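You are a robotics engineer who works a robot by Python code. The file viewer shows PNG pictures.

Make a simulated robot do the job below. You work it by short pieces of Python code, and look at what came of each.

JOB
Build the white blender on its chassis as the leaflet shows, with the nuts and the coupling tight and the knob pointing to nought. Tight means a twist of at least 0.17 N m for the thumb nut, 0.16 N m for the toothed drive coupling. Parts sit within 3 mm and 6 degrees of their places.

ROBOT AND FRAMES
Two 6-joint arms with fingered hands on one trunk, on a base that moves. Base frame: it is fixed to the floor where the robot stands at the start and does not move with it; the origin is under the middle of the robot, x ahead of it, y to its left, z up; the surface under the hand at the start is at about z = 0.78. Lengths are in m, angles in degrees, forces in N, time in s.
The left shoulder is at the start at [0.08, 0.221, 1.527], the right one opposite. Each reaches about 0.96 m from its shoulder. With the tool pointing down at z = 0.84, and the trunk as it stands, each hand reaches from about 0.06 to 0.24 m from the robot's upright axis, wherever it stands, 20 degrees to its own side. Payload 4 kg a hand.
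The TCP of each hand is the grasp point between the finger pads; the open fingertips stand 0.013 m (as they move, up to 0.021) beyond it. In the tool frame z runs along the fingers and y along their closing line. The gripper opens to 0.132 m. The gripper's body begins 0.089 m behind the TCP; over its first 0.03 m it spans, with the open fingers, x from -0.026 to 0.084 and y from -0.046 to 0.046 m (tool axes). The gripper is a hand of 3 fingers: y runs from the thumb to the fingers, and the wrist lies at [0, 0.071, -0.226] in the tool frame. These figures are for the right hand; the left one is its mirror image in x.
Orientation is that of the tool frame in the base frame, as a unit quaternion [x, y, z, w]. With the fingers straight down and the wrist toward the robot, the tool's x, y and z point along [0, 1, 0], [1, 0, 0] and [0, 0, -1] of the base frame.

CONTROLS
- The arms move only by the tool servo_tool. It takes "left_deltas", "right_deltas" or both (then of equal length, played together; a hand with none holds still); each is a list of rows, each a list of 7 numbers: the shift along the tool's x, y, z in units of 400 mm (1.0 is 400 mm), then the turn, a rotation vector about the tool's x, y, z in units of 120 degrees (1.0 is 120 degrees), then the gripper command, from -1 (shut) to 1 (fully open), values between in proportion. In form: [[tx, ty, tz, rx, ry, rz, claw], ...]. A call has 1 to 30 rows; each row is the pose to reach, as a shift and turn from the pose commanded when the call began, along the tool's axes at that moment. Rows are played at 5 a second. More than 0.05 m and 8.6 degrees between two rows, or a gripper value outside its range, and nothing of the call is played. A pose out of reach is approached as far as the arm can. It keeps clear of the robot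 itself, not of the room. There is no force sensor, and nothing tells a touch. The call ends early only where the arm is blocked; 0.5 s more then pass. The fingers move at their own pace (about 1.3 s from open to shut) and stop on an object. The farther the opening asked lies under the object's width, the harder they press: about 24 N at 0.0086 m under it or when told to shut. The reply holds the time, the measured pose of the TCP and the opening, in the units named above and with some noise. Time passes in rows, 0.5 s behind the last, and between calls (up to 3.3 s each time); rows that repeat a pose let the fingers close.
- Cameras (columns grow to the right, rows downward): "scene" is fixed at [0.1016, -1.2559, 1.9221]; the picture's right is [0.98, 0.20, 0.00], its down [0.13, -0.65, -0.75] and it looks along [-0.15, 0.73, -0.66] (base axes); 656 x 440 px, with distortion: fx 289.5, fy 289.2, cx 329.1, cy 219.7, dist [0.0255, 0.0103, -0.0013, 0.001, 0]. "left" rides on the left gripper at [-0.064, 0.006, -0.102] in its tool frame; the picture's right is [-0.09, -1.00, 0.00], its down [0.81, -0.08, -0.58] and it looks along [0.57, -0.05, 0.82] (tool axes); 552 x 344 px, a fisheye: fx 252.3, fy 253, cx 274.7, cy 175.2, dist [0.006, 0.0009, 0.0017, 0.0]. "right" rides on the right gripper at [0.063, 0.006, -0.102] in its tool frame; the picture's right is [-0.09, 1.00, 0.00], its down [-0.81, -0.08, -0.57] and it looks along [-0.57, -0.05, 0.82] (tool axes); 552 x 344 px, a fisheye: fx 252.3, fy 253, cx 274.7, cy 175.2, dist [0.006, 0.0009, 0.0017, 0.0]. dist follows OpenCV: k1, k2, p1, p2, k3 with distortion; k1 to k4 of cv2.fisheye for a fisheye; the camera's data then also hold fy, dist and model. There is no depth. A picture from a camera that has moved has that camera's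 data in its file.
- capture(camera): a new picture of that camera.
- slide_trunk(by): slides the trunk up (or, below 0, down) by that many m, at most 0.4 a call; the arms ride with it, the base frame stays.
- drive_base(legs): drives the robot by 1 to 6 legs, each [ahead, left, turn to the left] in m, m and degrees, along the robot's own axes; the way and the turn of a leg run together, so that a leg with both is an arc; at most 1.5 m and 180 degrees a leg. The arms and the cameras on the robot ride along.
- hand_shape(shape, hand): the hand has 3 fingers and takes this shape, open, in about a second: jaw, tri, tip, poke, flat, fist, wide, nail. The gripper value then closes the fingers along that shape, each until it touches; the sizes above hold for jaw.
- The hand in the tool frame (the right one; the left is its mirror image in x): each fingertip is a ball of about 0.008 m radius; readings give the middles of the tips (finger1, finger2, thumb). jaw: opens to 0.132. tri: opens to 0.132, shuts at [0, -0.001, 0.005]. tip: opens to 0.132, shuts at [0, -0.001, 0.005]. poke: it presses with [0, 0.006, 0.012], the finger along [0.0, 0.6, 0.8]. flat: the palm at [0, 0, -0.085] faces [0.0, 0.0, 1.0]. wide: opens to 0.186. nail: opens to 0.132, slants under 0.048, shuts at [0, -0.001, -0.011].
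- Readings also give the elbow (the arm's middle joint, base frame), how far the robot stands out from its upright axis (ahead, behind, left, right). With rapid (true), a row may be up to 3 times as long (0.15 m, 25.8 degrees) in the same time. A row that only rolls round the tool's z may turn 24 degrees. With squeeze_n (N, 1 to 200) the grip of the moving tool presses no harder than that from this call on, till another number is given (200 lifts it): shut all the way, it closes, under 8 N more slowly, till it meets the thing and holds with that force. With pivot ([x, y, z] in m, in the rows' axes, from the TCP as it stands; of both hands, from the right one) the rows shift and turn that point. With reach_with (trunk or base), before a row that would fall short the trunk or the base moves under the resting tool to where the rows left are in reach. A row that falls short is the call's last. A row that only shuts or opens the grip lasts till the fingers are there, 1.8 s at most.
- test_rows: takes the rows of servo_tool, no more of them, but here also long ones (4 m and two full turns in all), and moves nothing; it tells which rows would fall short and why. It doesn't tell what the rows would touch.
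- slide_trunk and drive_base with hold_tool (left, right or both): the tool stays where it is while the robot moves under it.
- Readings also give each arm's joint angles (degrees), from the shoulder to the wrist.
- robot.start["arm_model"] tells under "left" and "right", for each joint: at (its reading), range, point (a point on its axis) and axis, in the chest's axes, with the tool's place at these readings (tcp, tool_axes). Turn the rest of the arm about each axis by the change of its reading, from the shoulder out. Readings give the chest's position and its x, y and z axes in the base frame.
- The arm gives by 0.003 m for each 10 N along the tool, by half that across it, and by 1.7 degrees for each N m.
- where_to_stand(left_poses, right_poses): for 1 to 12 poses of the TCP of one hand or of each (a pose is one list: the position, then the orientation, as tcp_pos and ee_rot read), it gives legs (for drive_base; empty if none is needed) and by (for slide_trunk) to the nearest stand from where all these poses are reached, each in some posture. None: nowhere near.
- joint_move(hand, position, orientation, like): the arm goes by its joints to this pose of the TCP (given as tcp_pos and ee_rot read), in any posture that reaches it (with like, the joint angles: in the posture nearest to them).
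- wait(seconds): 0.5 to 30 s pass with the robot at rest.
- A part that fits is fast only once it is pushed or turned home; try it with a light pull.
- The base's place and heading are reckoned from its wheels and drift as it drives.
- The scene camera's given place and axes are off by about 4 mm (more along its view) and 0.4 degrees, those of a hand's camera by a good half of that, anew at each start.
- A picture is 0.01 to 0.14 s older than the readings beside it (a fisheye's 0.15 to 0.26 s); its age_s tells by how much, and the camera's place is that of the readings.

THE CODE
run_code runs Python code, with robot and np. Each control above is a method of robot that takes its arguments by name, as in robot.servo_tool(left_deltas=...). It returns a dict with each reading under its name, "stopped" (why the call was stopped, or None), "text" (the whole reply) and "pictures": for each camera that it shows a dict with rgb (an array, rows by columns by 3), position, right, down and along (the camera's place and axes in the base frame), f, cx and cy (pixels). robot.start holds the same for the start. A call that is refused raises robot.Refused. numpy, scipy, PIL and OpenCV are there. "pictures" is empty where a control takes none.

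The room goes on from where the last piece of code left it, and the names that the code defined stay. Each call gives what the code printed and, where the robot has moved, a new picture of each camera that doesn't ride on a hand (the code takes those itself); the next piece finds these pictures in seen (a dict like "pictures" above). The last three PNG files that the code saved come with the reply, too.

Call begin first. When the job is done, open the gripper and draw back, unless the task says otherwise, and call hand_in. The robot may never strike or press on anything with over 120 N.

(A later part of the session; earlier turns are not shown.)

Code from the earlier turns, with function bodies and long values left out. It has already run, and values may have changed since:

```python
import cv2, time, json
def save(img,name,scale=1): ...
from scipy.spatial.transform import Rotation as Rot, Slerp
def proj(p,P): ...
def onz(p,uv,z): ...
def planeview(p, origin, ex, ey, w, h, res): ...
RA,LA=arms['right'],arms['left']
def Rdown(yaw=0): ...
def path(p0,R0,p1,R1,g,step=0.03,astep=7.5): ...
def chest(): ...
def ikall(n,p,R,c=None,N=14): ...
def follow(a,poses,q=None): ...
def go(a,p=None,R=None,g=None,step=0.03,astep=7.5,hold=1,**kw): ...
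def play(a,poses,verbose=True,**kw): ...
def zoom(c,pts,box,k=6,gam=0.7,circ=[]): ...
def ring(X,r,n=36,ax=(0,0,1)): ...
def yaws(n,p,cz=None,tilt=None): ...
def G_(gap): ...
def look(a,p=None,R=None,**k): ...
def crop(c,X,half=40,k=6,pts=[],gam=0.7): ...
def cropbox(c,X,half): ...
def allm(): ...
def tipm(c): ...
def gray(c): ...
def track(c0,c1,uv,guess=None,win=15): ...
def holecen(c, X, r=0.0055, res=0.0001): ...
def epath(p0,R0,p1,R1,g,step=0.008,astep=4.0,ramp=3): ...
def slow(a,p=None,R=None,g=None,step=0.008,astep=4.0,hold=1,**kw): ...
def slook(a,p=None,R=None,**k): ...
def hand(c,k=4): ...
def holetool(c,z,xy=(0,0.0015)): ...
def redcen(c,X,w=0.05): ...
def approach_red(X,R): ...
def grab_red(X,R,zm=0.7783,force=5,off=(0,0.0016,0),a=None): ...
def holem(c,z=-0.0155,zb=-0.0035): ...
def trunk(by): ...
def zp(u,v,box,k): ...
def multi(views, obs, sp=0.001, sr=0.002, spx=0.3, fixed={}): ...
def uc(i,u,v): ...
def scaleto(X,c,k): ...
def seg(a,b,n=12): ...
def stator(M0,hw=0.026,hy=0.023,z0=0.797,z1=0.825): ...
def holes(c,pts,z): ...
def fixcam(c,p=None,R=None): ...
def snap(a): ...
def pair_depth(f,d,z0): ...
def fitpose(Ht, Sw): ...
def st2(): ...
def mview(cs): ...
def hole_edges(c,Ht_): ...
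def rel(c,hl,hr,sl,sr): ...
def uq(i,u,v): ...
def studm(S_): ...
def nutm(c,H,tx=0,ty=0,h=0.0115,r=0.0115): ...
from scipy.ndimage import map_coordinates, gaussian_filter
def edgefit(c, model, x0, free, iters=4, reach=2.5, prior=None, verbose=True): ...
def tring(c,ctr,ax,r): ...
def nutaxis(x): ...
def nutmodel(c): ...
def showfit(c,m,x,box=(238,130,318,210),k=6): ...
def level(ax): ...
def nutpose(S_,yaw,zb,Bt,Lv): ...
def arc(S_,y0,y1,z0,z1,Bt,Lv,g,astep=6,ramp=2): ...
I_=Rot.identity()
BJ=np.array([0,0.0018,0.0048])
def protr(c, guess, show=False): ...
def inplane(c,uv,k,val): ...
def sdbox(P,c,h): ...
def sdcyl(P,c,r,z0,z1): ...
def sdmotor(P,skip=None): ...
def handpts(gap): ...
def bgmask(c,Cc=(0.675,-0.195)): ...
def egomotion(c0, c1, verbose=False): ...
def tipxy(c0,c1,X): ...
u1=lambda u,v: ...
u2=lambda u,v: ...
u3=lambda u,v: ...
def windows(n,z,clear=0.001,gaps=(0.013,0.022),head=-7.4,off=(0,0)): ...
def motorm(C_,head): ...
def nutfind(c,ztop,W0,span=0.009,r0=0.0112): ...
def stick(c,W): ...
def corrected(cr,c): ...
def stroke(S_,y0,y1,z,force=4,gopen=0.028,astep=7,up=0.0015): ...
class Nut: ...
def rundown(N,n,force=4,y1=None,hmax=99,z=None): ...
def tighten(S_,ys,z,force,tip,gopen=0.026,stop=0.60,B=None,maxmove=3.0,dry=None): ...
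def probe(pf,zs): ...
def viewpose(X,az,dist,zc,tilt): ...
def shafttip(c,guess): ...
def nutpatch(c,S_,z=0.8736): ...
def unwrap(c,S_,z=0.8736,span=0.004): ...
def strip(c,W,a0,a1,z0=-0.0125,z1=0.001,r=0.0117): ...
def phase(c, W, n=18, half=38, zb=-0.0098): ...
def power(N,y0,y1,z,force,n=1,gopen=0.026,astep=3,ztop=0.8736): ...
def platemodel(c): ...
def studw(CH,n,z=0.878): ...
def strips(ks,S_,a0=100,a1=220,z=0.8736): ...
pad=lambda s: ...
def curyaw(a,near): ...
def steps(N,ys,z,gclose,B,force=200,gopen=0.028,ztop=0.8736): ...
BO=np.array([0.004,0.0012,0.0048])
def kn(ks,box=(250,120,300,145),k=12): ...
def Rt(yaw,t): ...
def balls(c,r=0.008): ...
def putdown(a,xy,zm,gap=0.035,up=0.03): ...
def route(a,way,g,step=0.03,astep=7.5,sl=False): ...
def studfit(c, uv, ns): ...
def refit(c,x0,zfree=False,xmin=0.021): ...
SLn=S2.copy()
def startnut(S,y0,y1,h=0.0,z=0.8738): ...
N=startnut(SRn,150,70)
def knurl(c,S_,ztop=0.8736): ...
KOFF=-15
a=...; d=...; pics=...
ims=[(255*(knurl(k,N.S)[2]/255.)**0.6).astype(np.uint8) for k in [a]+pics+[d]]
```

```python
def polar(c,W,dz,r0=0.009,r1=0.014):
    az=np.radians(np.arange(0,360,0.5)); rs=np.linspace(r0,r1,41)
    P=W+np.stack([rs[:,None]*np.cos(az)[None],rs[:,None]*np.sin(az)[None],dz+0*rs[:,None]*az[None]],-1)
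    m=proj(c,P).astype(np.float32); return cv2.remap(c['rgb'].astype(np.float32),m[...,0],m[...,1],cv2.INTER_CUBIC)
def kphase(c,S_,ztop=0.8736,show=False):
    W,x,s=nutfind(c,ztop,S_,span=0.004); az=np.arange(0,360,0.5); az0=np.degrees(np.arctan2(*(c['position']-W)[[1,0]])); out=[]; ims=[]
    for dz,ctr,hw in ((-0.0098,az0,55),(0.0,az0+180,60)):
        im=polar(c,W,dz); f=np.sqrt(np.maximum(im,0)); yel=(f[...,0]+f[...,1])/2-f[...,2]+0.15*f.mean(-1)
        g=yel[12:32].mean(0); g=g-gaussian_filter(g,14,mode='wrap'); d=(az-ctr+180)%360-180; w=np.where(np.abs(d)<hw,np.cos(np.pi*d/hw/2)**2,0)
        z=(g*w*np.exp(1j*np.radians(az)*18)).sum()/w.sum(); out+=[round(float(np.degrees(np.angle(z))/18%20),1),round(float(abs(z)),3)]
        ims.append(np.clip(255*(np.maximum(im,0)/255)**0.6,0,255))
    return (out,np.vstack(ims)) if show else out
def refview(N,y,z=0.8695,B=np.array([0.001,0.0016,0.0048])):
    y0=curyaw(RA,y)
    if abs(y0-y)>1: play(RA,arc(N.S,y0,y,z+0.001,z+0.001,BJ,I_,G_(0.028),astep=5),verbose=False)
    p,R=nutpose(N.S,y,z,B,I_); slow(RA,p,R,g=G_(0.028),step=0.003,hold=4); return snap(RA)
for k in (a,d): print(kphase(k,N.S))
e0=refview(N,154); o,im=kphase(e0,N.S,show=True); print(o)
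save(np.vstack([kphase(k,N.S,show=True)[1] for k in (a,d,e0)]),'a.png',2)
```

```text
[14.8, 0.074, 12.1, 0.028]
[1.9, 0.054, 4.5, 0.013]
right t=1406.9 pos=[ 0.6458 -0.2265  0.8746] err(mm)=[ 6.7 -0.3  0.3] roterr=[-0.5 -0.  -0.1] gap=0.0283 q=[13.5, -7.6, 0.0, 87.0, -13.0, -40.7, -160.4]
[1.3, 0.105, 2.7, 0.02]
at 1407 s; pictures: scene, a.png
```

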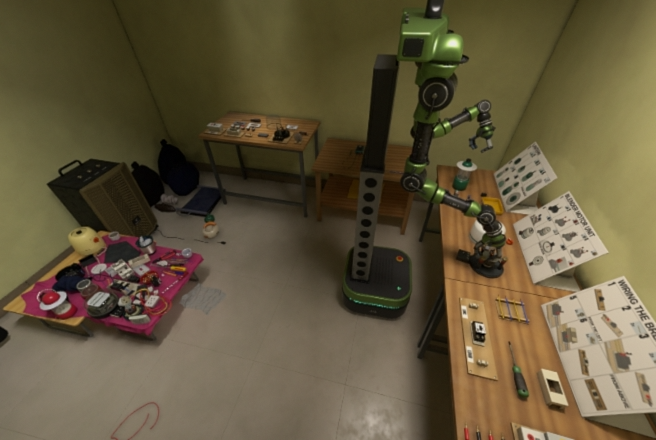

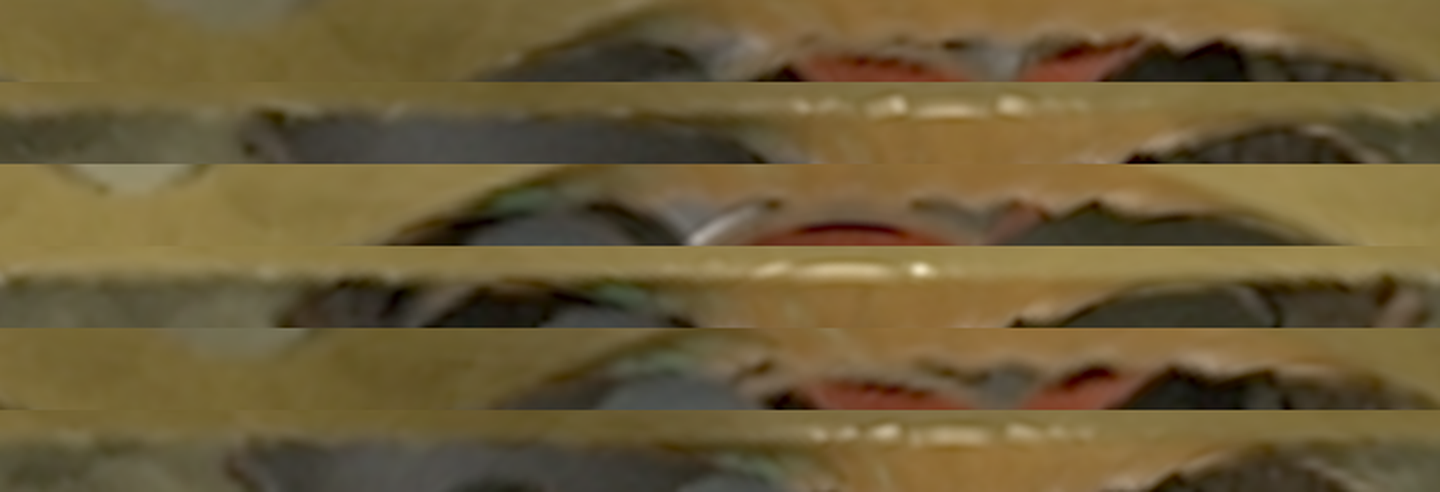

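```python
def chmove(c0,c1,Xs):
    k,e=corrected(c0,c1); D=np.array([tipxy(c0,k,X) for X in Xs]); P=np.array(Xs)[:,:2]*1e3; Pc=P-P.mean(0); Dc=D-D.mean(0)
    return np.round(D.mean(0),1).tolist(),round(float(np.degrees((Pc[:,0]*Dc[:,1]-Pc[:,1]*Dc[:,0]).sum()/(Pc**2).sum())),1)
def steps2(N,ys,z,gclose,B,force=200,gopen=0.028,ztop=0.8736):
    def at(y,g,n=3):
        p,R=nutpose(N.S,y,z,B,I_); ps=epath(RA.p,RA.R,p,R,g,0.003,3.0,2); play(RA,ps+[ps[-1]]*n,verbose=False); return snap(RA)
    a=at(ys[0],G_(gopen)); W,x,s=nutfind(a,ztop,N.S,span=0.005); N.S=N.S+0.7*np.r_[(W-N.S)[:2],0]
    a=at(ys[0],G_(gopen)); W,x,s=nutfind(a,ztop,N.S,span=0.004); t0=np.round(x[:2],1)
    play(RA,[(RA.p,RA.R,G_(gclose))]*3,squeeze_n=force,verbose=False); pics=[snap(RA)]
    for y in ys[1:]:
        c=at(y,G_(gclose)); pics.append(c)
        if RA.tips[0,1]<0.008 or RA.tips[2,1]>-0.010: break
    tips=np.round(RA.tips[:,1:]*1e3,1).tolist()
    play(RA,[(RA.p,RA.R,G_(gopen))]*5,verbose=False); d=snap(RA); print('nut in tool',t0,'tips',tips,'spring',egomotion(d,c)[0])
    return a,pics,d
Xs=[N.tip,np.r_[SLn[:2],0.878],np.r_[N.S[:2],0.878]]
eprev=e0
for rep in range(2):
    a,pics,d=steps2(N,[154,145,136],0.8678,0.009,np.array([0.003,0.0012,0.0048]))
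    e1=refview(N,154); print('phase',kphase(d,N.S),kphase(e1,N.S),'chassis',chmove(e0,e1,Xs))
save(np.hstack([zoom(k,[],(215,95,345,225),3) for k in [a,pics[0],pics[-1],d]]),'a.png')
```

```text
nut in tool [3.  1.5] tips [[13.4, 5.2], [7.8, 3.2], [-12.8, 3.9]] spring [-0.17 -0.74 -0.26 -0.04  0.05  0.13]
right t=1418.8 pos=[ 0.6447 -0.2268  0.8757] err(mm)=[ 7.6 -1.5  1.4] roterr=[-0.3 -0.2 -0.2] gap=0.0294 q=[13.5, -7.9, 0.0, 87.3, -13.0, -40.5, -160.3]
phase [19.9, 0.076, 17.3, 0.004] [0.3, 0.084, 15.0, 0.011] chassis ([-0.4, 0.0], -0.2)
nut in tool [3.1 2. ] tips [[14.7, 3.9], [7.2, 3.3], [-10.9, 2.1]] spring [ 0.07 -0.88 -0.24 -0.09  0.08  0.27]
right t=1430.7 pos=[ 0.6431 -0.227   0.8749] err(mm)=[ 6.6 -1.8  0.6] roterr=[-0.4  0.   0. ] gap=0.0267 q=[13.6, -7.9, 0.0, 87.4, -12.7, -40.7, -160.7]
phase [0.7, 0.098, 18.2, 0.013] [18.9, 0.088, 15.5, 0.024] chassis ([-1.9, 0.3], -1.0)
at 1431 s; pictures: scene, a.png
```

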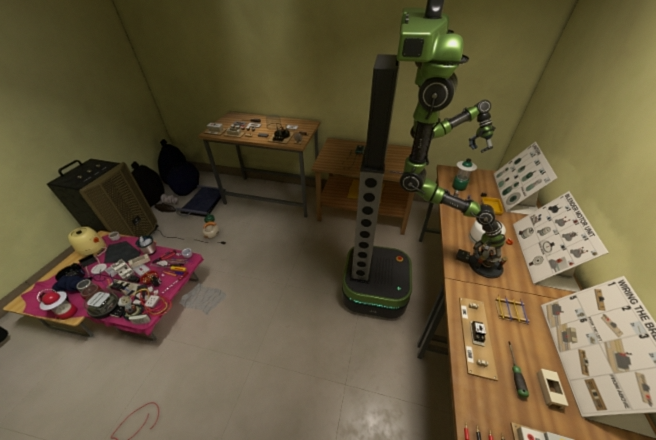

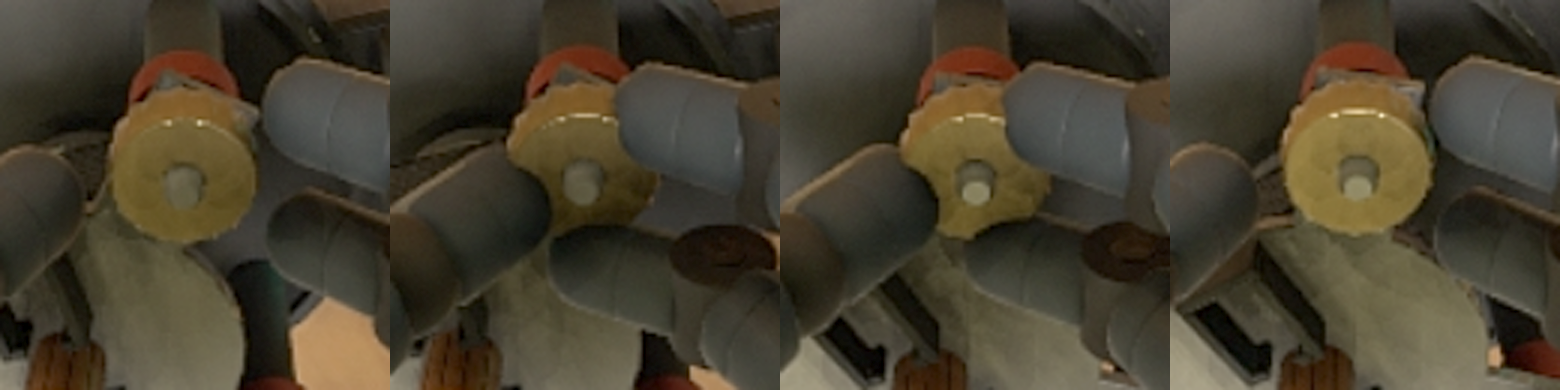

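```python
k=pics[0]; W,x,s=nutfind(a,0.8736,N.S,span=0.004); print(x,k['tips'])
save(np.hstack([zoom(a,balls(a)+[(ring(W,0.0112),(255,0,255))],(225,105,335,205),7),zoom(k,balls(k)+[(ring(W,0.0112),(255,0,255))],(225,105,335,205),7)]),'a.png')
```

```text
[ 3.0533  2.009  -1.     10.9743] [[ 0.0125  0.0154  0.0032]
 [-0.0121  0.0036  0.0009]
 [ 0.0003 -0.0109  0.0021]]
at 1431 s; pictures: a.png
```

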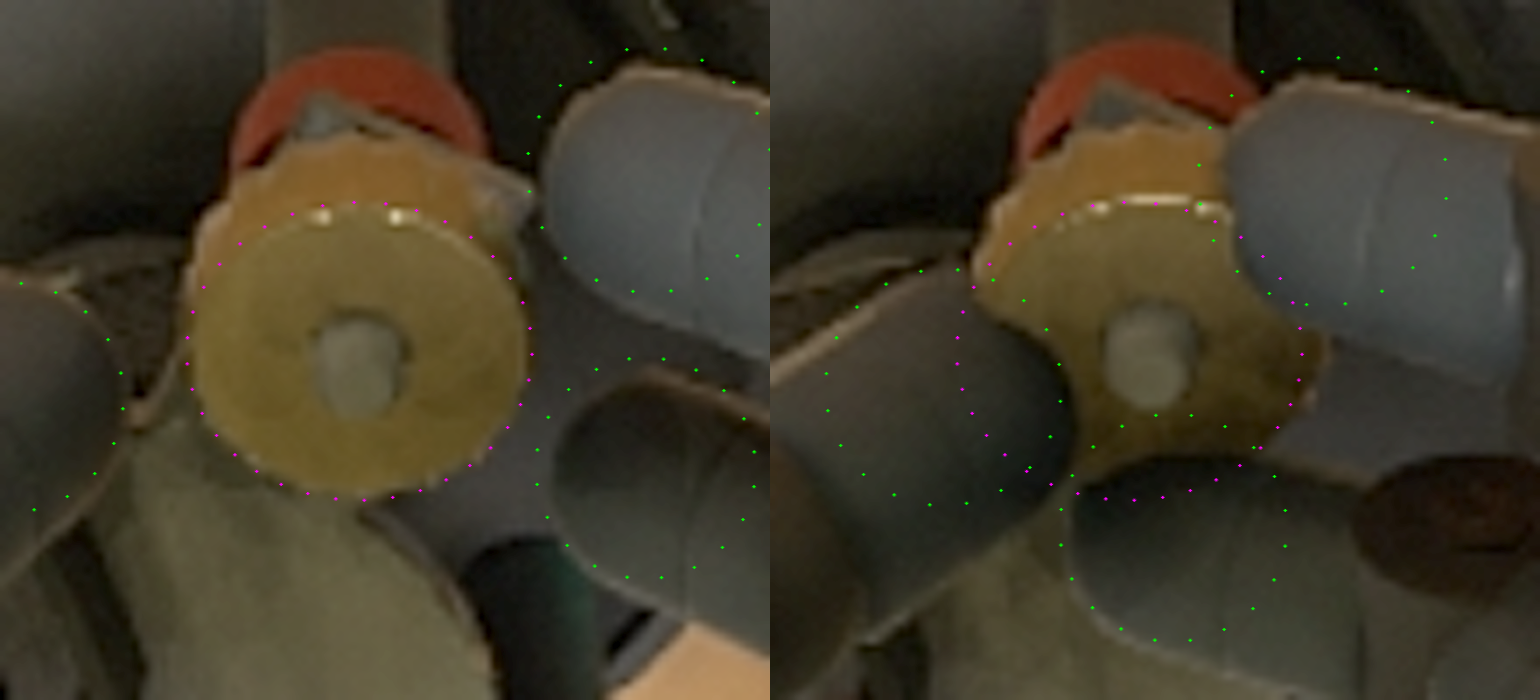

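```python
a,pics,d=steps2(N,[154,146,138],0.8655,0.009,np.array([0.002,0.0012,0.0048]))
print([np.round(k['tips'][:,1:]*1e3,1).tolist() for k in pics])
e1=refview(N,154); print('phase',kphase(d,N.S),kphase(e1,N.S),'chassis',chmove(e0,e1,Xs))
save(np.hstack([zoom(k,[],(215,95,345,225),3) for k in [a,pics[0],pics[-1],d]]),'a.png')
```

```text
nut in tool [2.6 1.8] tips [[16.9, 5.9], [8.8, 2.3], [-11.4, 3.5]] spring [ 0.83  1.14  2.53 -0.1   0.08  0.17]
[[[16.5, 4.6], [11.5, 2.8], [-14.8, 2.7]], [[16.5, 4.6], [8.1, 3.5], [-10.0, 2.8]], [[16.9, 5.9], [8.8, 2.3], [-11.4, 3.5]]]
right t=1442.9 pos=[ 0.6416 -0.2272  0.8735] err(mm)=[ 6.5 -1.8 -0.8] roterr=[-0.4 -0.4 -0.1] gap=0.0273 q=[13.7, -8.2, 0.0, 87.4, -12.8, -40.1, -160.6]
phase [15.3, 0.085, 15.3, 0.018] [16.6, 0.109, 4.0, 0.02] chassis ([-8.0, 3.0], -6.1)
at 1443 s; pictures: scene, a.png
```

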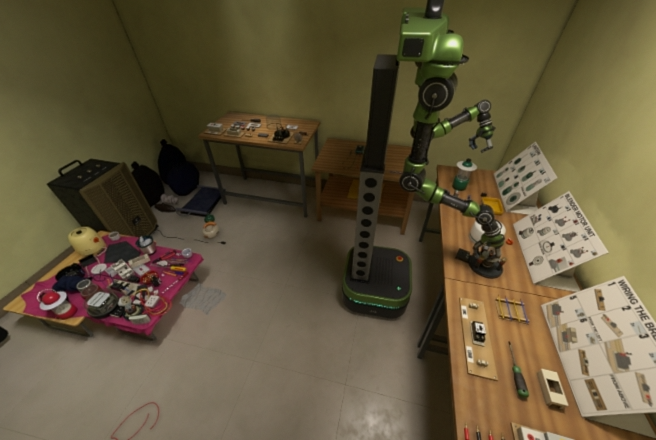

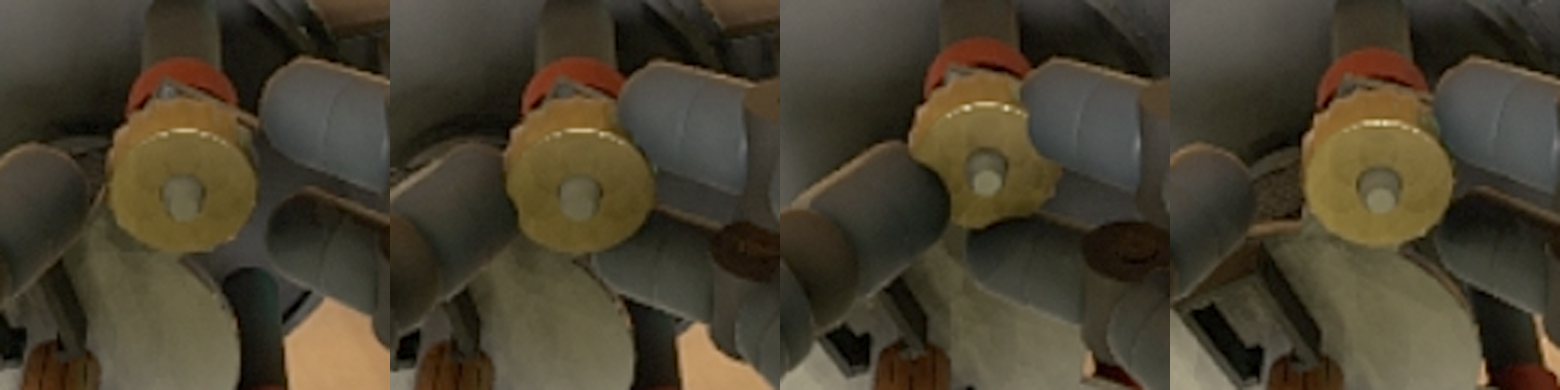

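```python
NR=N
slow(RA,RA.p+[0,0,0.03],step=0.008); go(RA,RA.p+[0,0,0.045])
go(RA,[0.70,-0.2,0.96],Rdown(100),g=G_(0.1))
c=look(RA,[0.70,-0.2,0.94],Rdown(88))
def chfit(c,x0):
    best=None
    for dh in (-3,0,3):
        x=np.array(x0,float); x[2]+=dh
        x=edgefit(c,platemodel(c),x,[0,1,2],reach=4.5,verbose=False); x=edgefit(c,platemodel(c),x,[0,1,2,3],verbose=True)
    return x
CH=chfit(c,[680,-198,-21,860.5]); CHV=c
def chw(P,CH_=None):
    C=CH if CH_ is None else CH_
    return Rot.from_euler('z',C[2],degrees=True).apply(np.asarray(P,float))+[C[0]/1e3,C[1]/1e3,0]
c2=look(RA,[0.62,-0.17,0.94],Rdown(88))
save(crop(c,np.array([CH[0]/1e3,CH[1]/1e3,0.86]),110,3,[(P[m],(0,255,0)) for P,m in platemodel(c)(CH)]),'a.png')
Rz=Rot.from_euler('z',CH[2],degrees=True)
save(planeview(c2,chw([-0.06,0,0.8125]),Rz.apply([0,-1,0]),Rz.apply([-1,0,0]),0.2,0.2,0.00025),'b.png')
```

```text
right t=1444.5 pos=[ 0.6424 -0.2273  0.9037] err(mm)=[ 7.3 -1.9 -0.6] roterr=[-0.3 -0.3 -0.1] gap=0.0273 q=[13.7, -9.5, 0.0, 93.9, -11.6, -45.2, -162.2]
right t=1445.4 pos=[ 0.6419 -0.2274  0.9476] err(mm)=[ 6.8 -2.  -1.7] roterr=[-0.4 -0.4  0. ] gap=0.0273 q=[13.9, -10.5, 0.0, 102.2, -10.3, -52.3, -164.3]
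right t=1447.5 pos=[ 0.7075 -0.2018  0.9602] err(mm)=[ 7.5 -1.8  0.2] roterr=[-0.4 -0.3  0.1] gap=0.1001 q=[1.5, 5.9, 0.0, 86.7, -39.7, -84.6, -100.2]
right t=1448.5 pos=[ 0.7068 -0.2014  0.9386] err(mm)=[ 6.8 -1.4 -1.4] roterr=[-0.5  0.  -0.1] gap=0.1001 q=[1.3, 8.8, 0.0, 79.7, -40.4, -89.3, -88.2]
fit [ 676.72 -196.62  -21.77  862.14] rms 0.36
fit [ 676.71 -196.62  -21.77  862.15] rms 0.36
fit [ 676.72 -196.62  -21.77  862.14] rms 0.36
right t=1449.8 pos=[ 0.6278 -0.171   0.9395] err(mm)=[ 7.8 -1.  -0.5] roterr=[-0.5  0.  -0.1] gap=0.1001 q=[-3.4, -3.7, 0.0, 94.2, -40.3, -94.0, -86.0]
at 1450 s; pictures: scene, a.png, b.png
```

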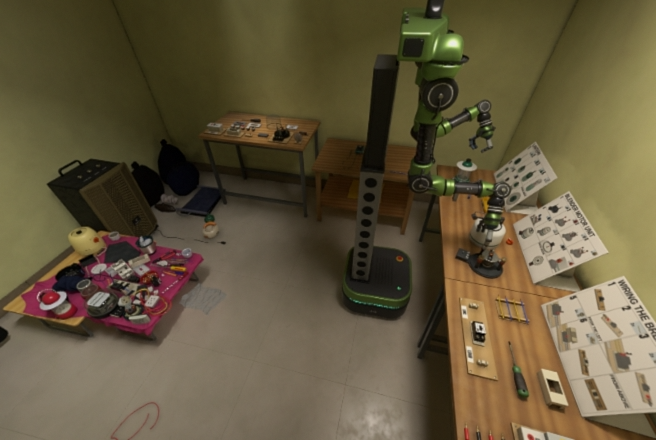

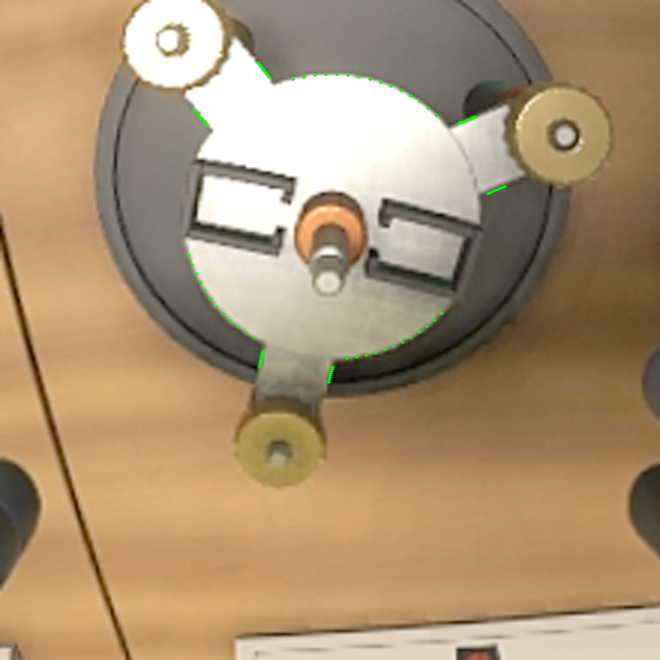

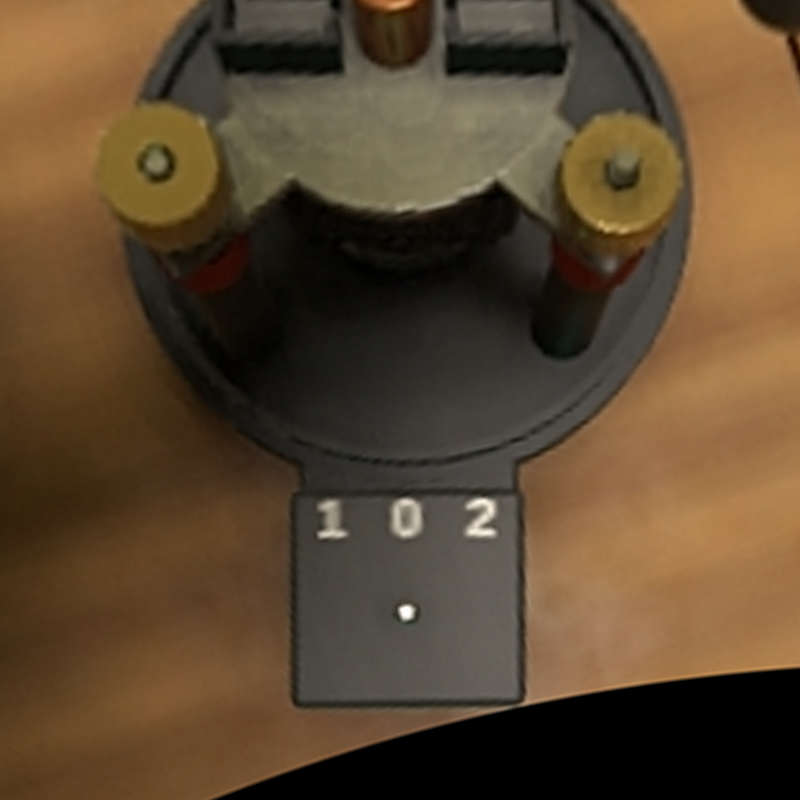

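```python
def Rs(yaw,t): return Rdown(yaw)*Rot.from_euler('x',t,degrees=True)
cp,cR=chest(); print(cp)
Pb=chw([-0.125,0.045,0.80]); print(Pb)
for cz in (1.577,1.54,1.50):
    for yaw in (90,110,130):
        for t in (15,25,35):
            ss=[np.round(s).astype(int).tolist() for s in ikall('left',Pb+[0,-0.025,0],Rs(yaw,t),(np.r_[cp[:2],cz],cR),N=6) if s[4]<0]
            print(cz,yaw,t,ss)
    print('right L',yaws('right',(0.66,-0.146,0.872),cz),'R',yaws('right',(0.638,-0.228,0.872),cz),'F',yaws('right',(0.733,-0.208,0.872),cz))
```

```text
[0.1934 0.0987 1.576 ]
[ 0.5773 -0.1085  0.8   ]
1.577 90 15 []
1.577 90 25 []
1.577 90 35 []
1.577 110 15 [[-52, 25, 24, 107, -16, 62]]
1.577 110 25 [[-50, 25, 18, 138, -28, 30]]
1.577 110 35 []
1.577 130 15 [[-58, 23, 27, -127, -7, -48]]
1.577 130 25 []
1.577 130 35 []
right L [[-170, -30], [30, 170]] R [[-180, -50], [20, 150], [170, 170]] F [[-180, -30], [10, 160]]
1.54 90 15 [[-47, 21, 38, 71, -37, 85]]
1.54 90 25 [[-44, 21, 34, 91, -41, 64]]
1.54 90 35 []
1.54 110 15 [[-52, 16, 47, 59, -18, 111]]
1.54 110 25 [[-50, 13, 46, 104, -19, 67]]
1.54 110 35 [[-49, 13, 39, 134, -30, 36]]
1.54 130 15 [[-58, 15, 48, -35, -10, -141]]
1.54 130 25 [[-58, 12, 48, -126, -9, -50]]
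1.54 130 35 [[-59, 11, 42, -159, -23, -17]]
right L [[-170, -60], [50, 170]] R [[-180, -70], [40, 150]] F [[-180, 160]]
1.5 90 15 [[-47, 16, 55, 59, -41, 100]]
1.5 90 25 [[-44, 14, 53, 78, -42, 82]]
1.5 90 35 [[-41, 14, 47, 97, -48, 64]]
1.5 110 15 [[-52, 11, 61, 40, -24, 131]]
1.5 110 25 [[-50, 8, 61, 75, -19, 97]]
1.5 110 35 [[-49, 6, 57, 116, -23, 56]]
1.5 130 15 [[-58, 11, 62, -19, -19, -158]]
1.5 130 25 [[-58, 7, 62, -60, -8, -116]]
1.5 130 35 []
right L [[-170, -70], [70, 160]] R [[-180, -90], [50, 150]] F [[-180, -70], [50, 160]]
at 1450 s; pictures: none, as the robot has not moved
```

```python
Rp=Rdown(138); f1=Rp.apply([0.012,0.008,0.005])
A=chw([-0.125,0.050,0.80])-f1; nrm=Rot.from_euler('z',CH[2]+5,degrees=True).apply([0,1,0]); Bp=A-0.040*nrm
g=G_(0.002)
way=[([A[0],A[1],0.93],Rp),([A[0],A[1],0.84],Rp)]
ps=route(RA,way,g); f=follow(RA,ps+path(ps[-1][0],Rp,A,Rp,g)+path(A,Rp,Bp,Rp,g)); print(f,A,Bp)
if f[0]=='ok':
    play(RA,[(RA.p,RA.R,g)]*6,verbose=False); play(RA,ps+[ps[-1]]*3); c=snap(RA)
    boxm=lambda C=None:[(chw(np.array([[x,y,0.8125] for x in np.linspace(-0.137,-0.083,10) for y in (-0.029,0.029)]),C),(0,255,0))]
    save(zoom(c,boxm()+[(ring(A+f1,0.008,12),(255,0,255))],(0,0,552,344),2),'a.png')
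```

```text
('ok', np.float64(24.2), array([  -7.,  -12.,   78.,  -42.,  -46., -107.])) [ 0.5931 -0.1003  0.805 ] [ 0.5816 -0.1386  0.805 ]
right t=1457.9 pos=[ 0.5989 -0.1014  0.8397] err(mm)=[ 5.8 -1.1 -0.3] roterr=[ 0.  -0.1 -0.2] gap=0.0 q=[-13.7, -11.1, 0.0, 84.0, -40.5, -55.3, -105.2]
at 1458 s; pictures: scene, a.png
```

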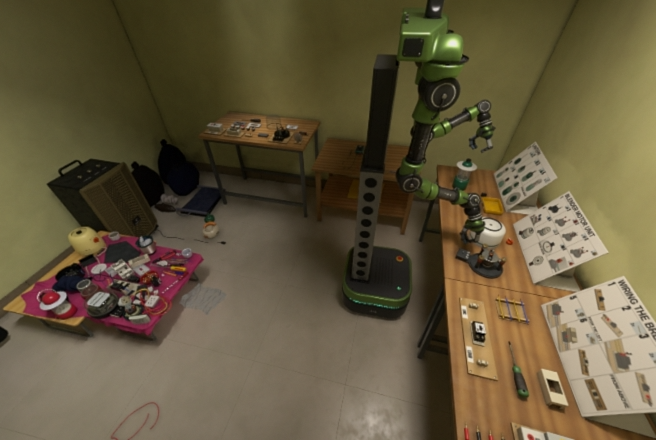

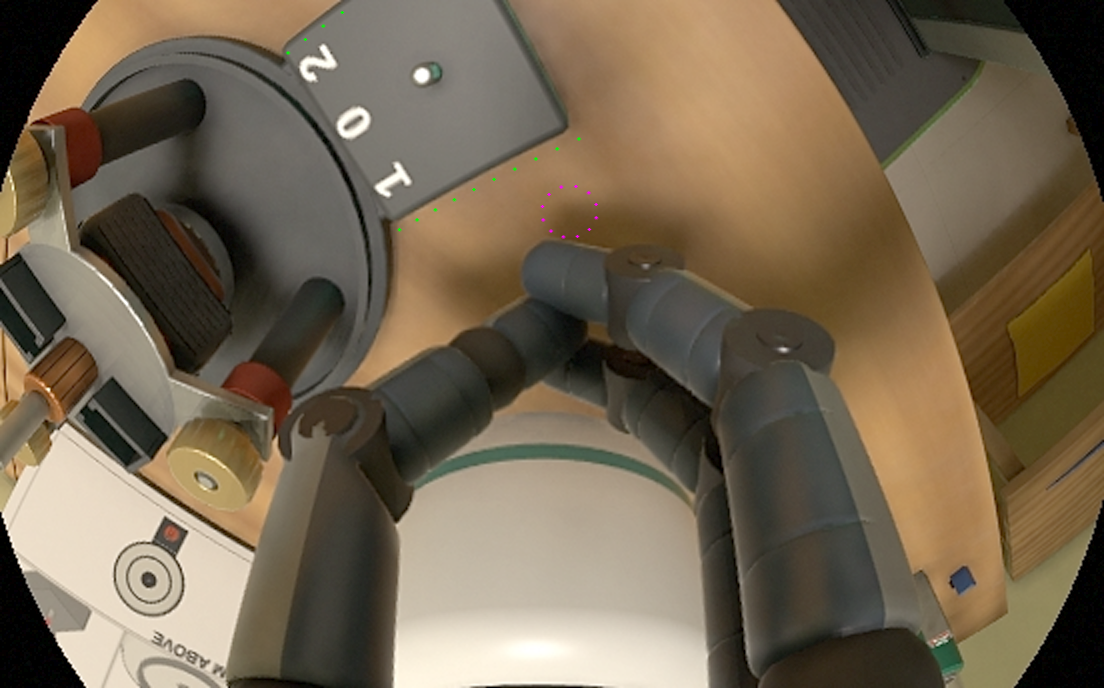

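```python
A=chw([-0.122,0.046,0.80])-f1; Bp=A-0.042*nrm+[-0.003,0,0]
slow(RA,A,step=0.006); c1=slook(RA,Bp,step=0.003); slow(RA,Bp+0.006*nrm,step=0.003); go(RA,RA.p+[0,0,0.13])
go(RA,[0.68,-0.19,0.96],Rdown(100),g=G_(0.1)); c=look(RA,[0.70,-0.2,0.94],Rdown(88))
CH=chfit(c,[678,-201,-10,861]); CHV=c
save(crop(c,np.array([CH[0]/1e3,CH[1]/1e3,0.86]),110,3,[(P[m],(0,255,0)) for P,m in platemodel(c)(CH)]),'a.png'); save(zoom(c1,boxm(),(0,0,552,344),2),'b.png')
```

```text
right t=1459.9 pos=[ 0.6013 -0.1065  0.804 ] err(mm)=[ 6.8 -1.4 -1. ] roterr=[ 0.  -0.1 -0.2] gap=0.0 q=[-12.6, -8.2, 0.0, 74.8, -43.6, -49.9, -100.8]
right t=1463.7 pos=[ 0.5855 -0.1453  0.804 ] err(mm)=[ 6.2  0.  -1. ] roterr=[ 0.2 -0.2 -0.2] gap=0.0 q=[-4.9, -11.4, 0.0, 77.7, -42.0, -44.8, -107.6]
right t=1464.9 pos=[ 0.5865 -0.1402  0.8048] err(mm)=[ 5.4 -0.6 -0.2] roterr=[-0.1 -0.  -0.2] gap=0.0 q=[-5.9, -11.2, 0.0, 77.6, -42.3, -45.6, -106.8]
right t=1466.5 pos=[ 0.5874 -0.1399  0.9339] err(mm)=[ 6.3 -0.3 -1.1] roterr=[-0.1 -0.2 -0.2] gap=0.0 q=[-6.1, -17.7, 0.0, 106.0, -32.7, -63.3, -122.9]
right t=1468.1 pos=[ 0.6873 -0.1925  0.9605] err(mm)=[ 7.3 -2.5  0.5] roterr=[0.  0.  0.3] gap=0.1016 q=[0.3, 2.8, 0.0, 90.6, -39.4, -85.9, -100.0]
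right t=1469.3 pos=[ 0.7065 -0.2005  0.9387] err(mm)=[ 6.5 -0.5 -1.3] roterr=[-0.6 -0.1  0.3] gap=0.1016 q=[1.1, 8.7, 0.0, 79.8, -40.5, -89.4, -88.3]
fit [ 676.78 -204.27  -11.31  862.01] rms 0.33
fit [ 676.78 -204.27  -11.3   862.01] rms 0.33
fit [ 676.78 -204.27  -11.3   862.  ] rms 0.33
at 1469 s; pictures: scene, a.png, b.png
```

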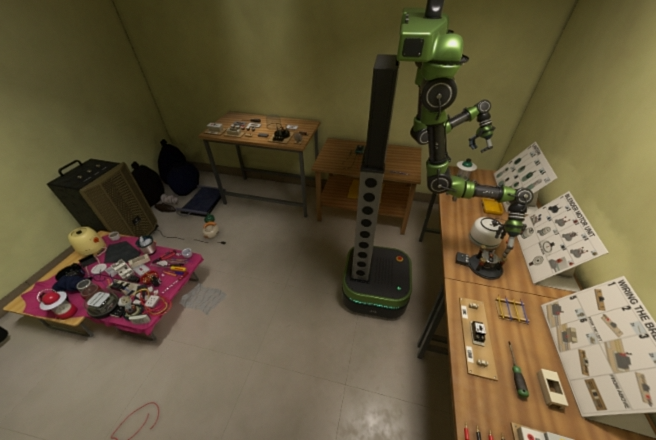

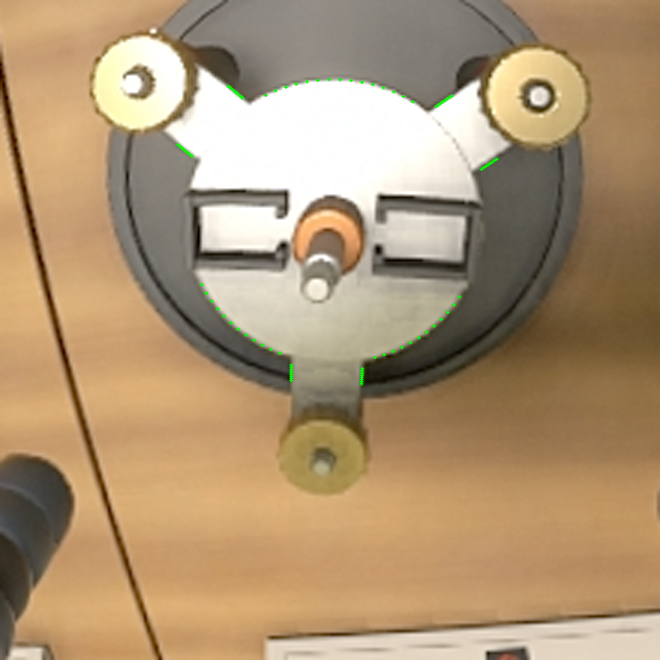

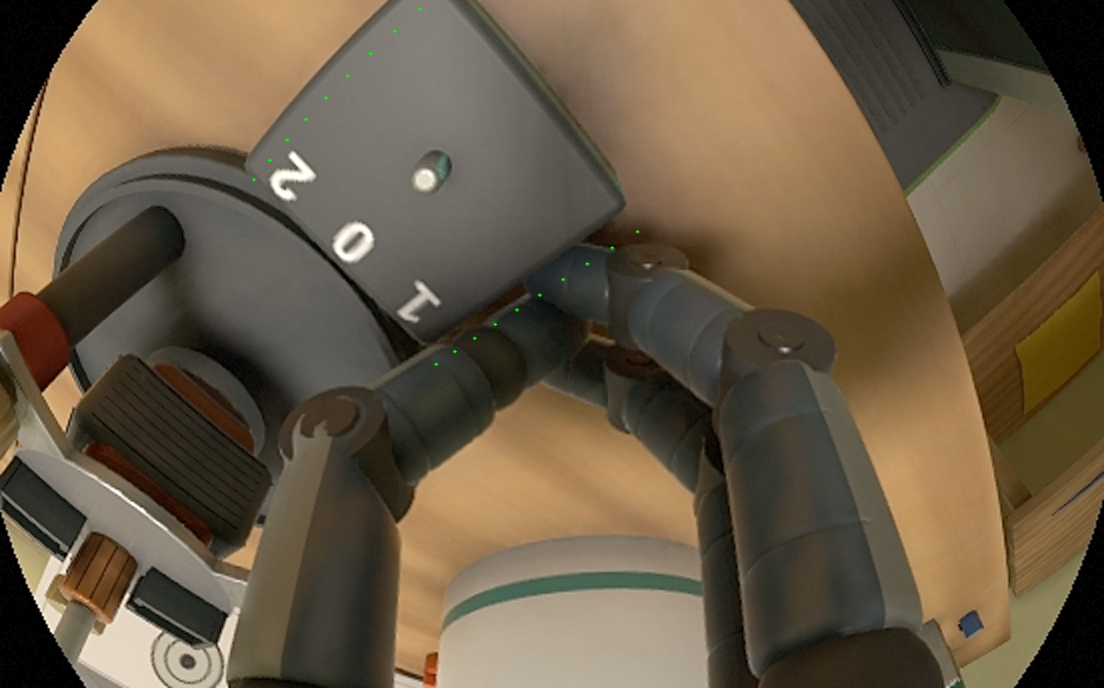

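```python
SLn=studw(CH,'L'); print(SLn,windows('L',0.8712,clear=0.002,head=-11.3,gaps=(0.013,0.028)))
go(RA,[SLn[0],SLn[1],0.95],Rdown(100),g=G_(0.028),hold=4)
p,R=nutpose(SLn,100,0.872,BJ,I_)
for y1 in (30,35,40,45): print(y1,follow(RA,path(RA.p,RA.R,p,R,0)+arc(SLn,100,y1,0.872,0.874,BJ,I_,0)))
NL=startnut(SLn,100,38,z=0.8728); N=NL
c=N.ref; N.tip=chw([-0.091,0.0,0.8125])
save(zoom(c,[(ring(N.S,0.0112),(0,255,0)),(ring(N.tip,0.002,8),(255,0,0))],(0,0,552,344),2),'a.png')
```

```text
[ 0.65   -0.1562  0.878 ] [[-185, -91], [25, 103]]
right t=1471.3 pos=[ 0.6554 -0.1569  0.9484] err(mm)=[ 5.4 -0.7 -1.6] roterr=[-0.2 -0.2 -0.2] gap=0.0268 q=[-5.2, -1.6, 0.0, 93.5, -40.2, -88.3, -94.4]
30 ('ok', np.float64(3.0), array([   0.,   12.,   65.,  -20., -112.,  -31.]))
35 ('ok', np.float64(4.4), array([  -1.,   11.,   66.,  -23., -111.,  -36.]))
40 ('ok', np.float64(6.0), array([  -1.,   11.,   67.,  -25., -109.,  -40.]))
45 ('ok', np.float64(7.6), array([  -2.,   10.,   68.,  -27., -107.,  -44.]))
right t=1472.2 pos=[ 0.6558 -0.1571  0.9036] err(mm)=[ 5.4  0.9 -1.2] roterr=[-0.2 -0.2 -0.2] gap=0.0279 q=[-5.1, -0.6, 0.0, 84.9, -40.5, -82.5, -89.6]
right t=1474.1 pos=[ 0.6577 -0.1585  0.8903] err(mm)=[ 7.3 -0.5 -0.5] roterr=[-0.2 -0.2 -0.2] gap=0.0279 q=[-4.9, 0.1, 0.0, 81.7, -40.8, -80.4, -88.1]
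nut in tool [ 1.2   1.06 12.8  11.09] score 1.32 h 0.1 [ 0.649  -0.1571  0.878 ]
right t=1476.0 pos=[ 0.6562 -0.1603  0.8781] err(mm)=[ 6.9 -1.4  0.5] roterr=[-0.2 -0.2 -0.2] gap=0.0279 q=[-4.6, 0.6, 0.0, 79.0, -41.1, -78.6, -86.8]
nut in tool [ 1.17  2.41 -0.4  10.96] score 1.6 h 0.1 [ 0.6477 -0.1567  0.878 ]
right t=1476.9 pos=[ 0.6556 -0.1598  0.8771] err(mm)=[ 7.6 -1.3 -0.5] roterr=[-0.2 -0.2 -0.2] gap=0.0279 q=[-4.8, 0.4, 0.0, 79.3, -41.1, -78.8, -86.8]
nut in tool [ 0.49  1.33 -0.4  10.9 ] score 1.56 h 0.4 [ 0.6473 -0.1573  0.878 ]
at 1477 s; pictures: scene, a.png
```

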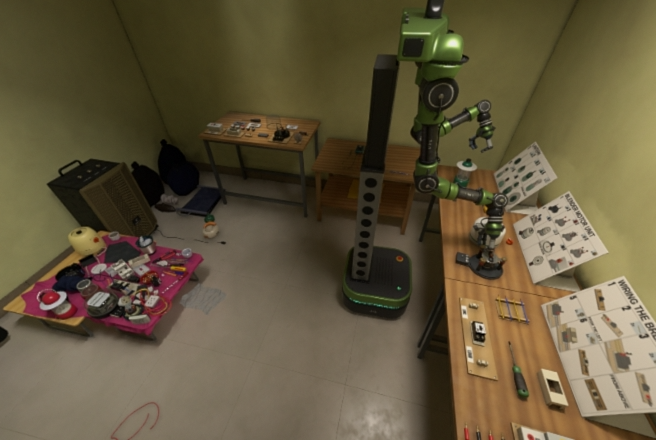

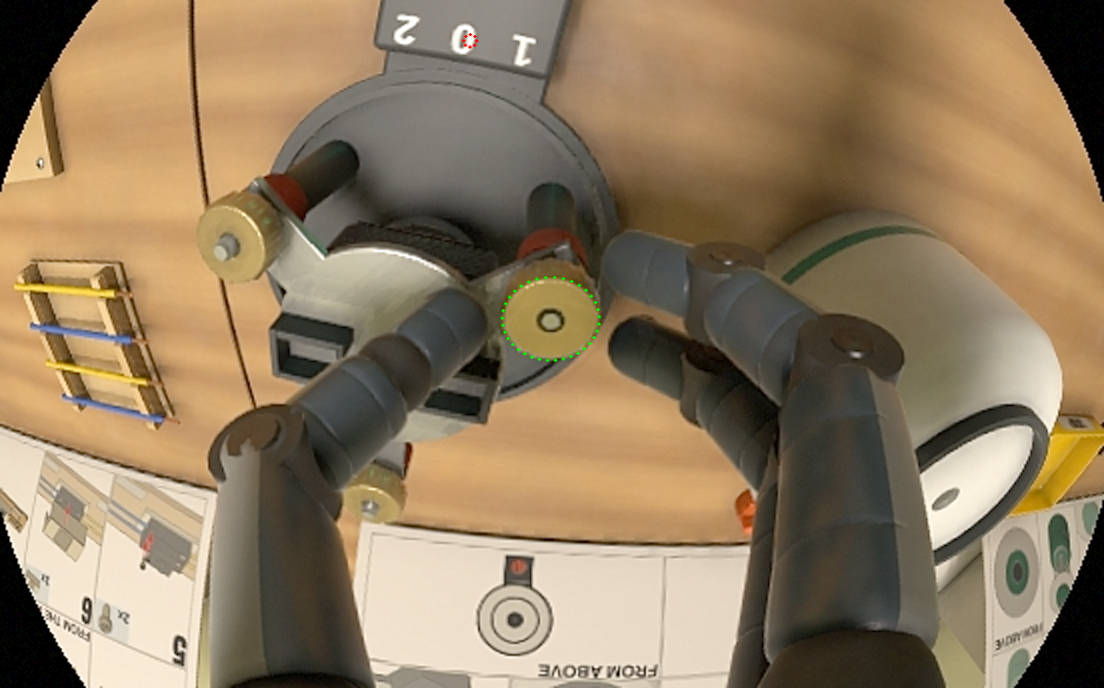

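```python
N.y0=96; p,R=nutpose(N.S,96,0.8728,BJ,I_); slow(RA,p,R,hold=3); N.ref=snap(RA); N.tip=onz(c,(524/2,50/2),0.8125); bgmask.__defaults__=((0.676,-0.204),)
rundown(N,6,force=4,z=0.8728)
save(np.hstack([zoom(k,[],(210,90,350,230),4) for k in (N.c1,N.c)]),'a.png')
```

```text
right t=1478.2 pos=[ 0.6531 -0.1601  0.8783] err(mm)=[ 5.6 -1.   0.7] roterr=[-0.3 -0.1  0.1] gap=0.0279 q=[-4.9, 1.0, 0.0, 78.6, -40.9, -81.3, -83.8]
([7.4, 0.1, -1.2], 0.0147) z 0.8728 h 0.3 nut [-0.8  1.4] lag 0.0 dz 0.0 shaft [0.3 0.4]
([7.1, -1.2, -0.5], 0.014) z 0.8728 h 0.5 nut [-0.2  2.3] lag -0.07 dz 0.21 shaft [0.3 0.1]
([6.9, -0.9, 1.3], 0.0135) z 0.8728 h 0.7 nut [-0.1  1.9] lag -0.03 dz 0.32 shaft [0.3 0.3]
([6.3, -1.5, -1.4], 0.0122) z 0.8728 h 0.6 nut [-0.4  2.5] lag -0.08 dz -0.5 shaft [0.2 0.1]
([7.3, -0.6, 0.0], 0.0139) z 0.8728 h 0.8 nut [0.3 1. ] lag -0.08 dz 0.08 shaft [0.2 0.2]
([7.1, -2.3, -0.2], 0.0155) z 0.8728 h 0.9 nut [0.1 1.9] lag -0.28 dz -0.38 shaft [0.2 0.1]
at 1527 s; pictures: scene, a.png
```

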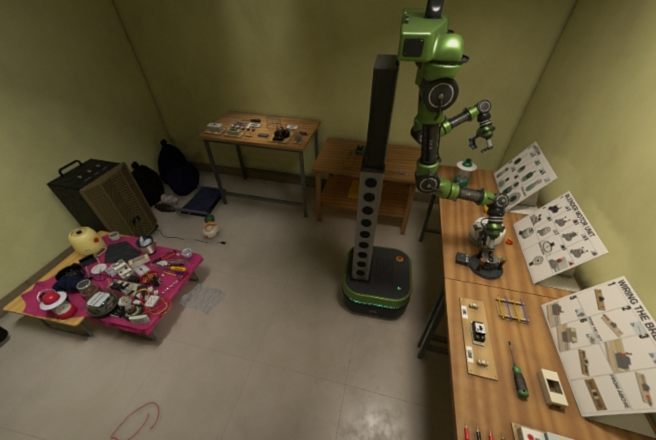

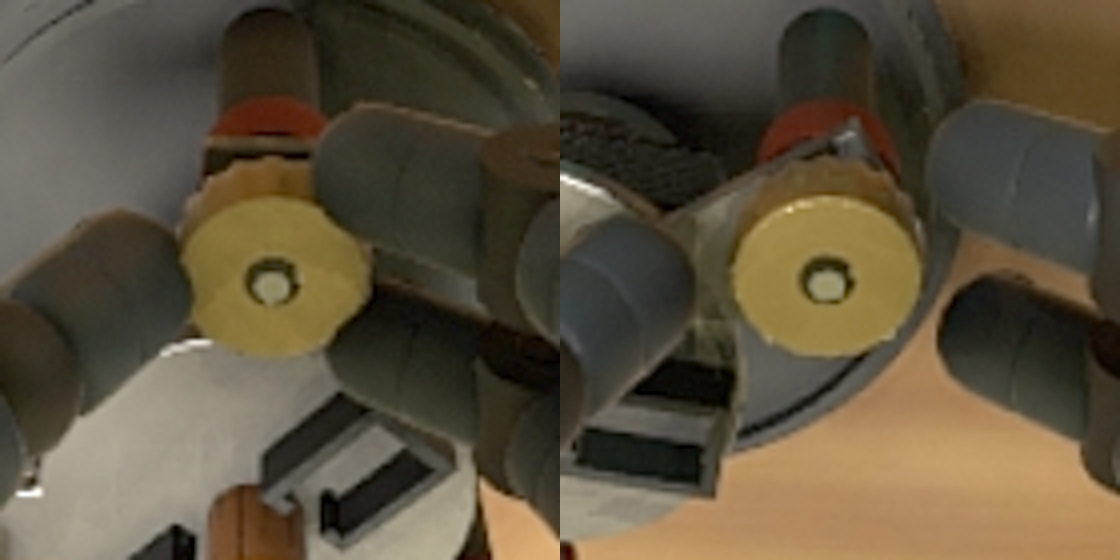

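```python
rundown(N,4,force=4,z=0.8718)
N.ref=corrected(N.ref,N.c)[0]
rundown(N,16,force=4,z=0.8710,hmax=4.2)
save(np.hstack([zoom(k,[],(210,90,350,230),4) for k in (N.c1,N.c)]),'a.png')
```

```text
([6.5, -2.2, -0.5], 0.0148) z 0.8718 h 0.8 nut [-0.1  2.2] lag -0.16 dz 0.08 shaft [0.2 0. ]
([6.6, -1.3, -0.1], 0.0138) z 0.8718 h 0.9 nut [-0.   1.8] lag -0.11 dz 0.0 shaft [0.3 0.2]
([7.4, -1.7, 0.0], 0.0136) z 0.8718 h 1.2 nut [-0.5  1.6] lag -0.08 dz 0.47 shaft [0. 0.]
([5.9, -1.6, -0.5], 0.0109) z 0.8718 h 1.4 nut [-0.1  1.7] lag -0.05 dz -0.07 shaft [0.3 0.2]
([7.2, -1.5, -0.5], 0.0135) z 0.871 h 1.5 nut [-0.2  1.8] lag -0.06 dz 0.07 shaft [0.  0.1]
([7.7, -2.3, -1.8], 0.0156) z 0.871 h 1.7 nut [-0.4  1.4] lag -0.05 dz -0.15 shaft [-0.1 -0. ]
([6.9, -3.7, -0.5], 0.014) z 0.871 h 1.8 nut [-0.8  2.1] lag -0.08 dz -0.22 shaft [-0. -0.]
([6.8, -2.2, -1.8], 0.0136) z 0.871 h 2.0 nut [0.8 3.2] lag 0.02 dz -1.05 shaft [0.  0.1]
([6.4, -2.6, -0.7], 0.0148) z 0.871 h 2.1 nut [-0.3  1.5] lag -0.24 dz -0.18 shaft [-0.  0.]
([6.8, -3.1, -0.1], 0.0127) z 0.871 h 2.3 nut [0.4 2.2] lag 0.07 dz -0.07 shaft [0.1 0.2]
([6.0, -2.9, 0.3], 0.0159) z 0.871 h 2.5 nut [0.4 1.4] lag 0.04 dz -0.12 shaft [-0.1 -0.1]
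([7.8, -2.2, -0.2], 0.0155) z 0.871 h 2.8 nut [-0.1  1.7] lag -0.0 dz 0.07 shaft [-0.1 -0.1]
([6.0, -0.8, -0.8], 0.0126) z 0.871 h 3.0 nut [-0.1  1.7] lag -0.07 dz 0.07 shaft [-0.   0.1]
([7.1, -0.4, -0.8], 0.0156) z 0.871 h 2.9 nut [-0.5  1.4] lag 0.04 dz -0.04 shaft [-0.1  0.1]
([6.9, -2.4, -1.0], 0.0139) z 0.871 h 3.0 nut [0.7 2.5] lag 0.03 dz -0.23 shaft [-0. -0.]
([6.2, -1.7, -0.7], 0.0143) z 0.871 h 3.4 nut [-0.1  2.5] lag 0.11 dz -0.39 shaft [-0.2 -0.1]
([5.9, -1.5, -0.6], 0.0124) z 0.871 h 3.5 nut [-0.7  1.9] lag -0.26 dz 0.17 shaft [-0.1  0.3]
([6.9, -1.4, -0.7], 0.0147) z 0.871 h 3.6 nut [-0.5  1.5] lag 0.06 dz -0.3 shaft [-0.   0.2]
([7.3, -1.4, -0.6], 0.0133) z 0.871 h 3.9 nut [-0.8  1.7] lag 0.02 dz -0.21 shaft [-0.   0.1]
([5.7, -1.9, -1.1], 0.0158) z 0.871 h 3.7 nut [0.  1.6] lag -0.23 dz -0.43 shaft [-0.1 -0.1]
at 1691 s; pictures: scene, a.png
```

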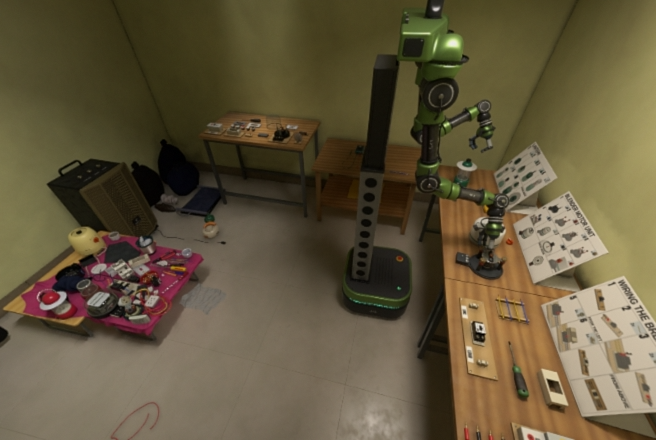

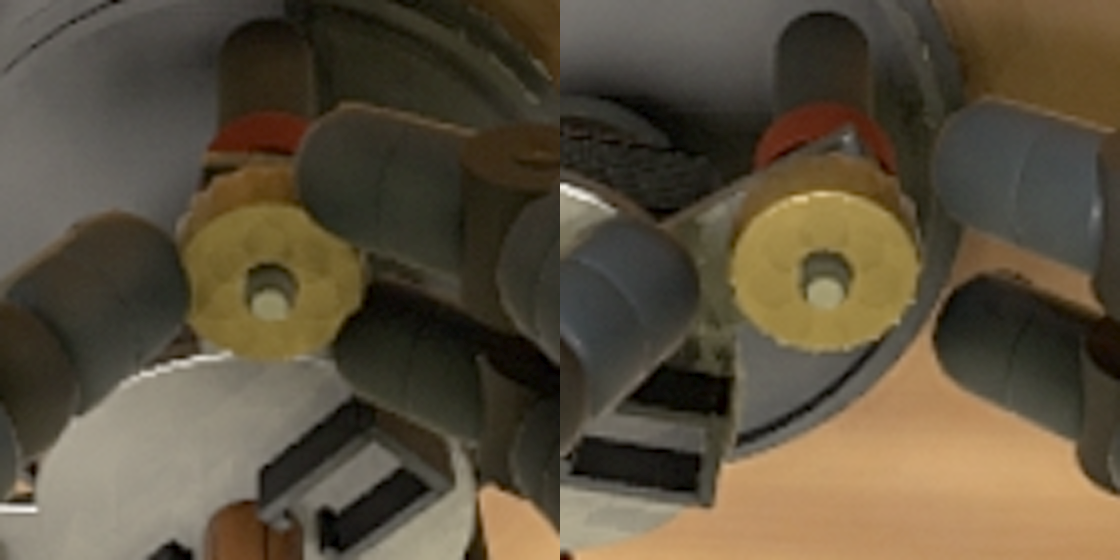

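```python
print(kphase(N.c,N.S,0.874))
for i in range(2):
    rundown(N,1,force=4,z=0.8705,y1=46); print(kphase(N.c,N.S,0.874))
```

```text
[13.0, 0.067, 14.0, 0.042]
([6.9, -1.8, -0.7], 0.014) z 0.8705 h 3.8 nut [0.4 2.6] lag 0.0 dz 0.0 shaft [0.  0.1]
[14.3, 0.04, 13.7, 0.039]
([6.4, -2.9, 2.3], 0.013) z 0.8705 h 3.9 nut [0.3 2.6] lag -0.18 dz -0.08 shaft [0.  0.1]
[12.5, 0.067, 11.4, 0.039]
at 1706 s; pictures: scene
```

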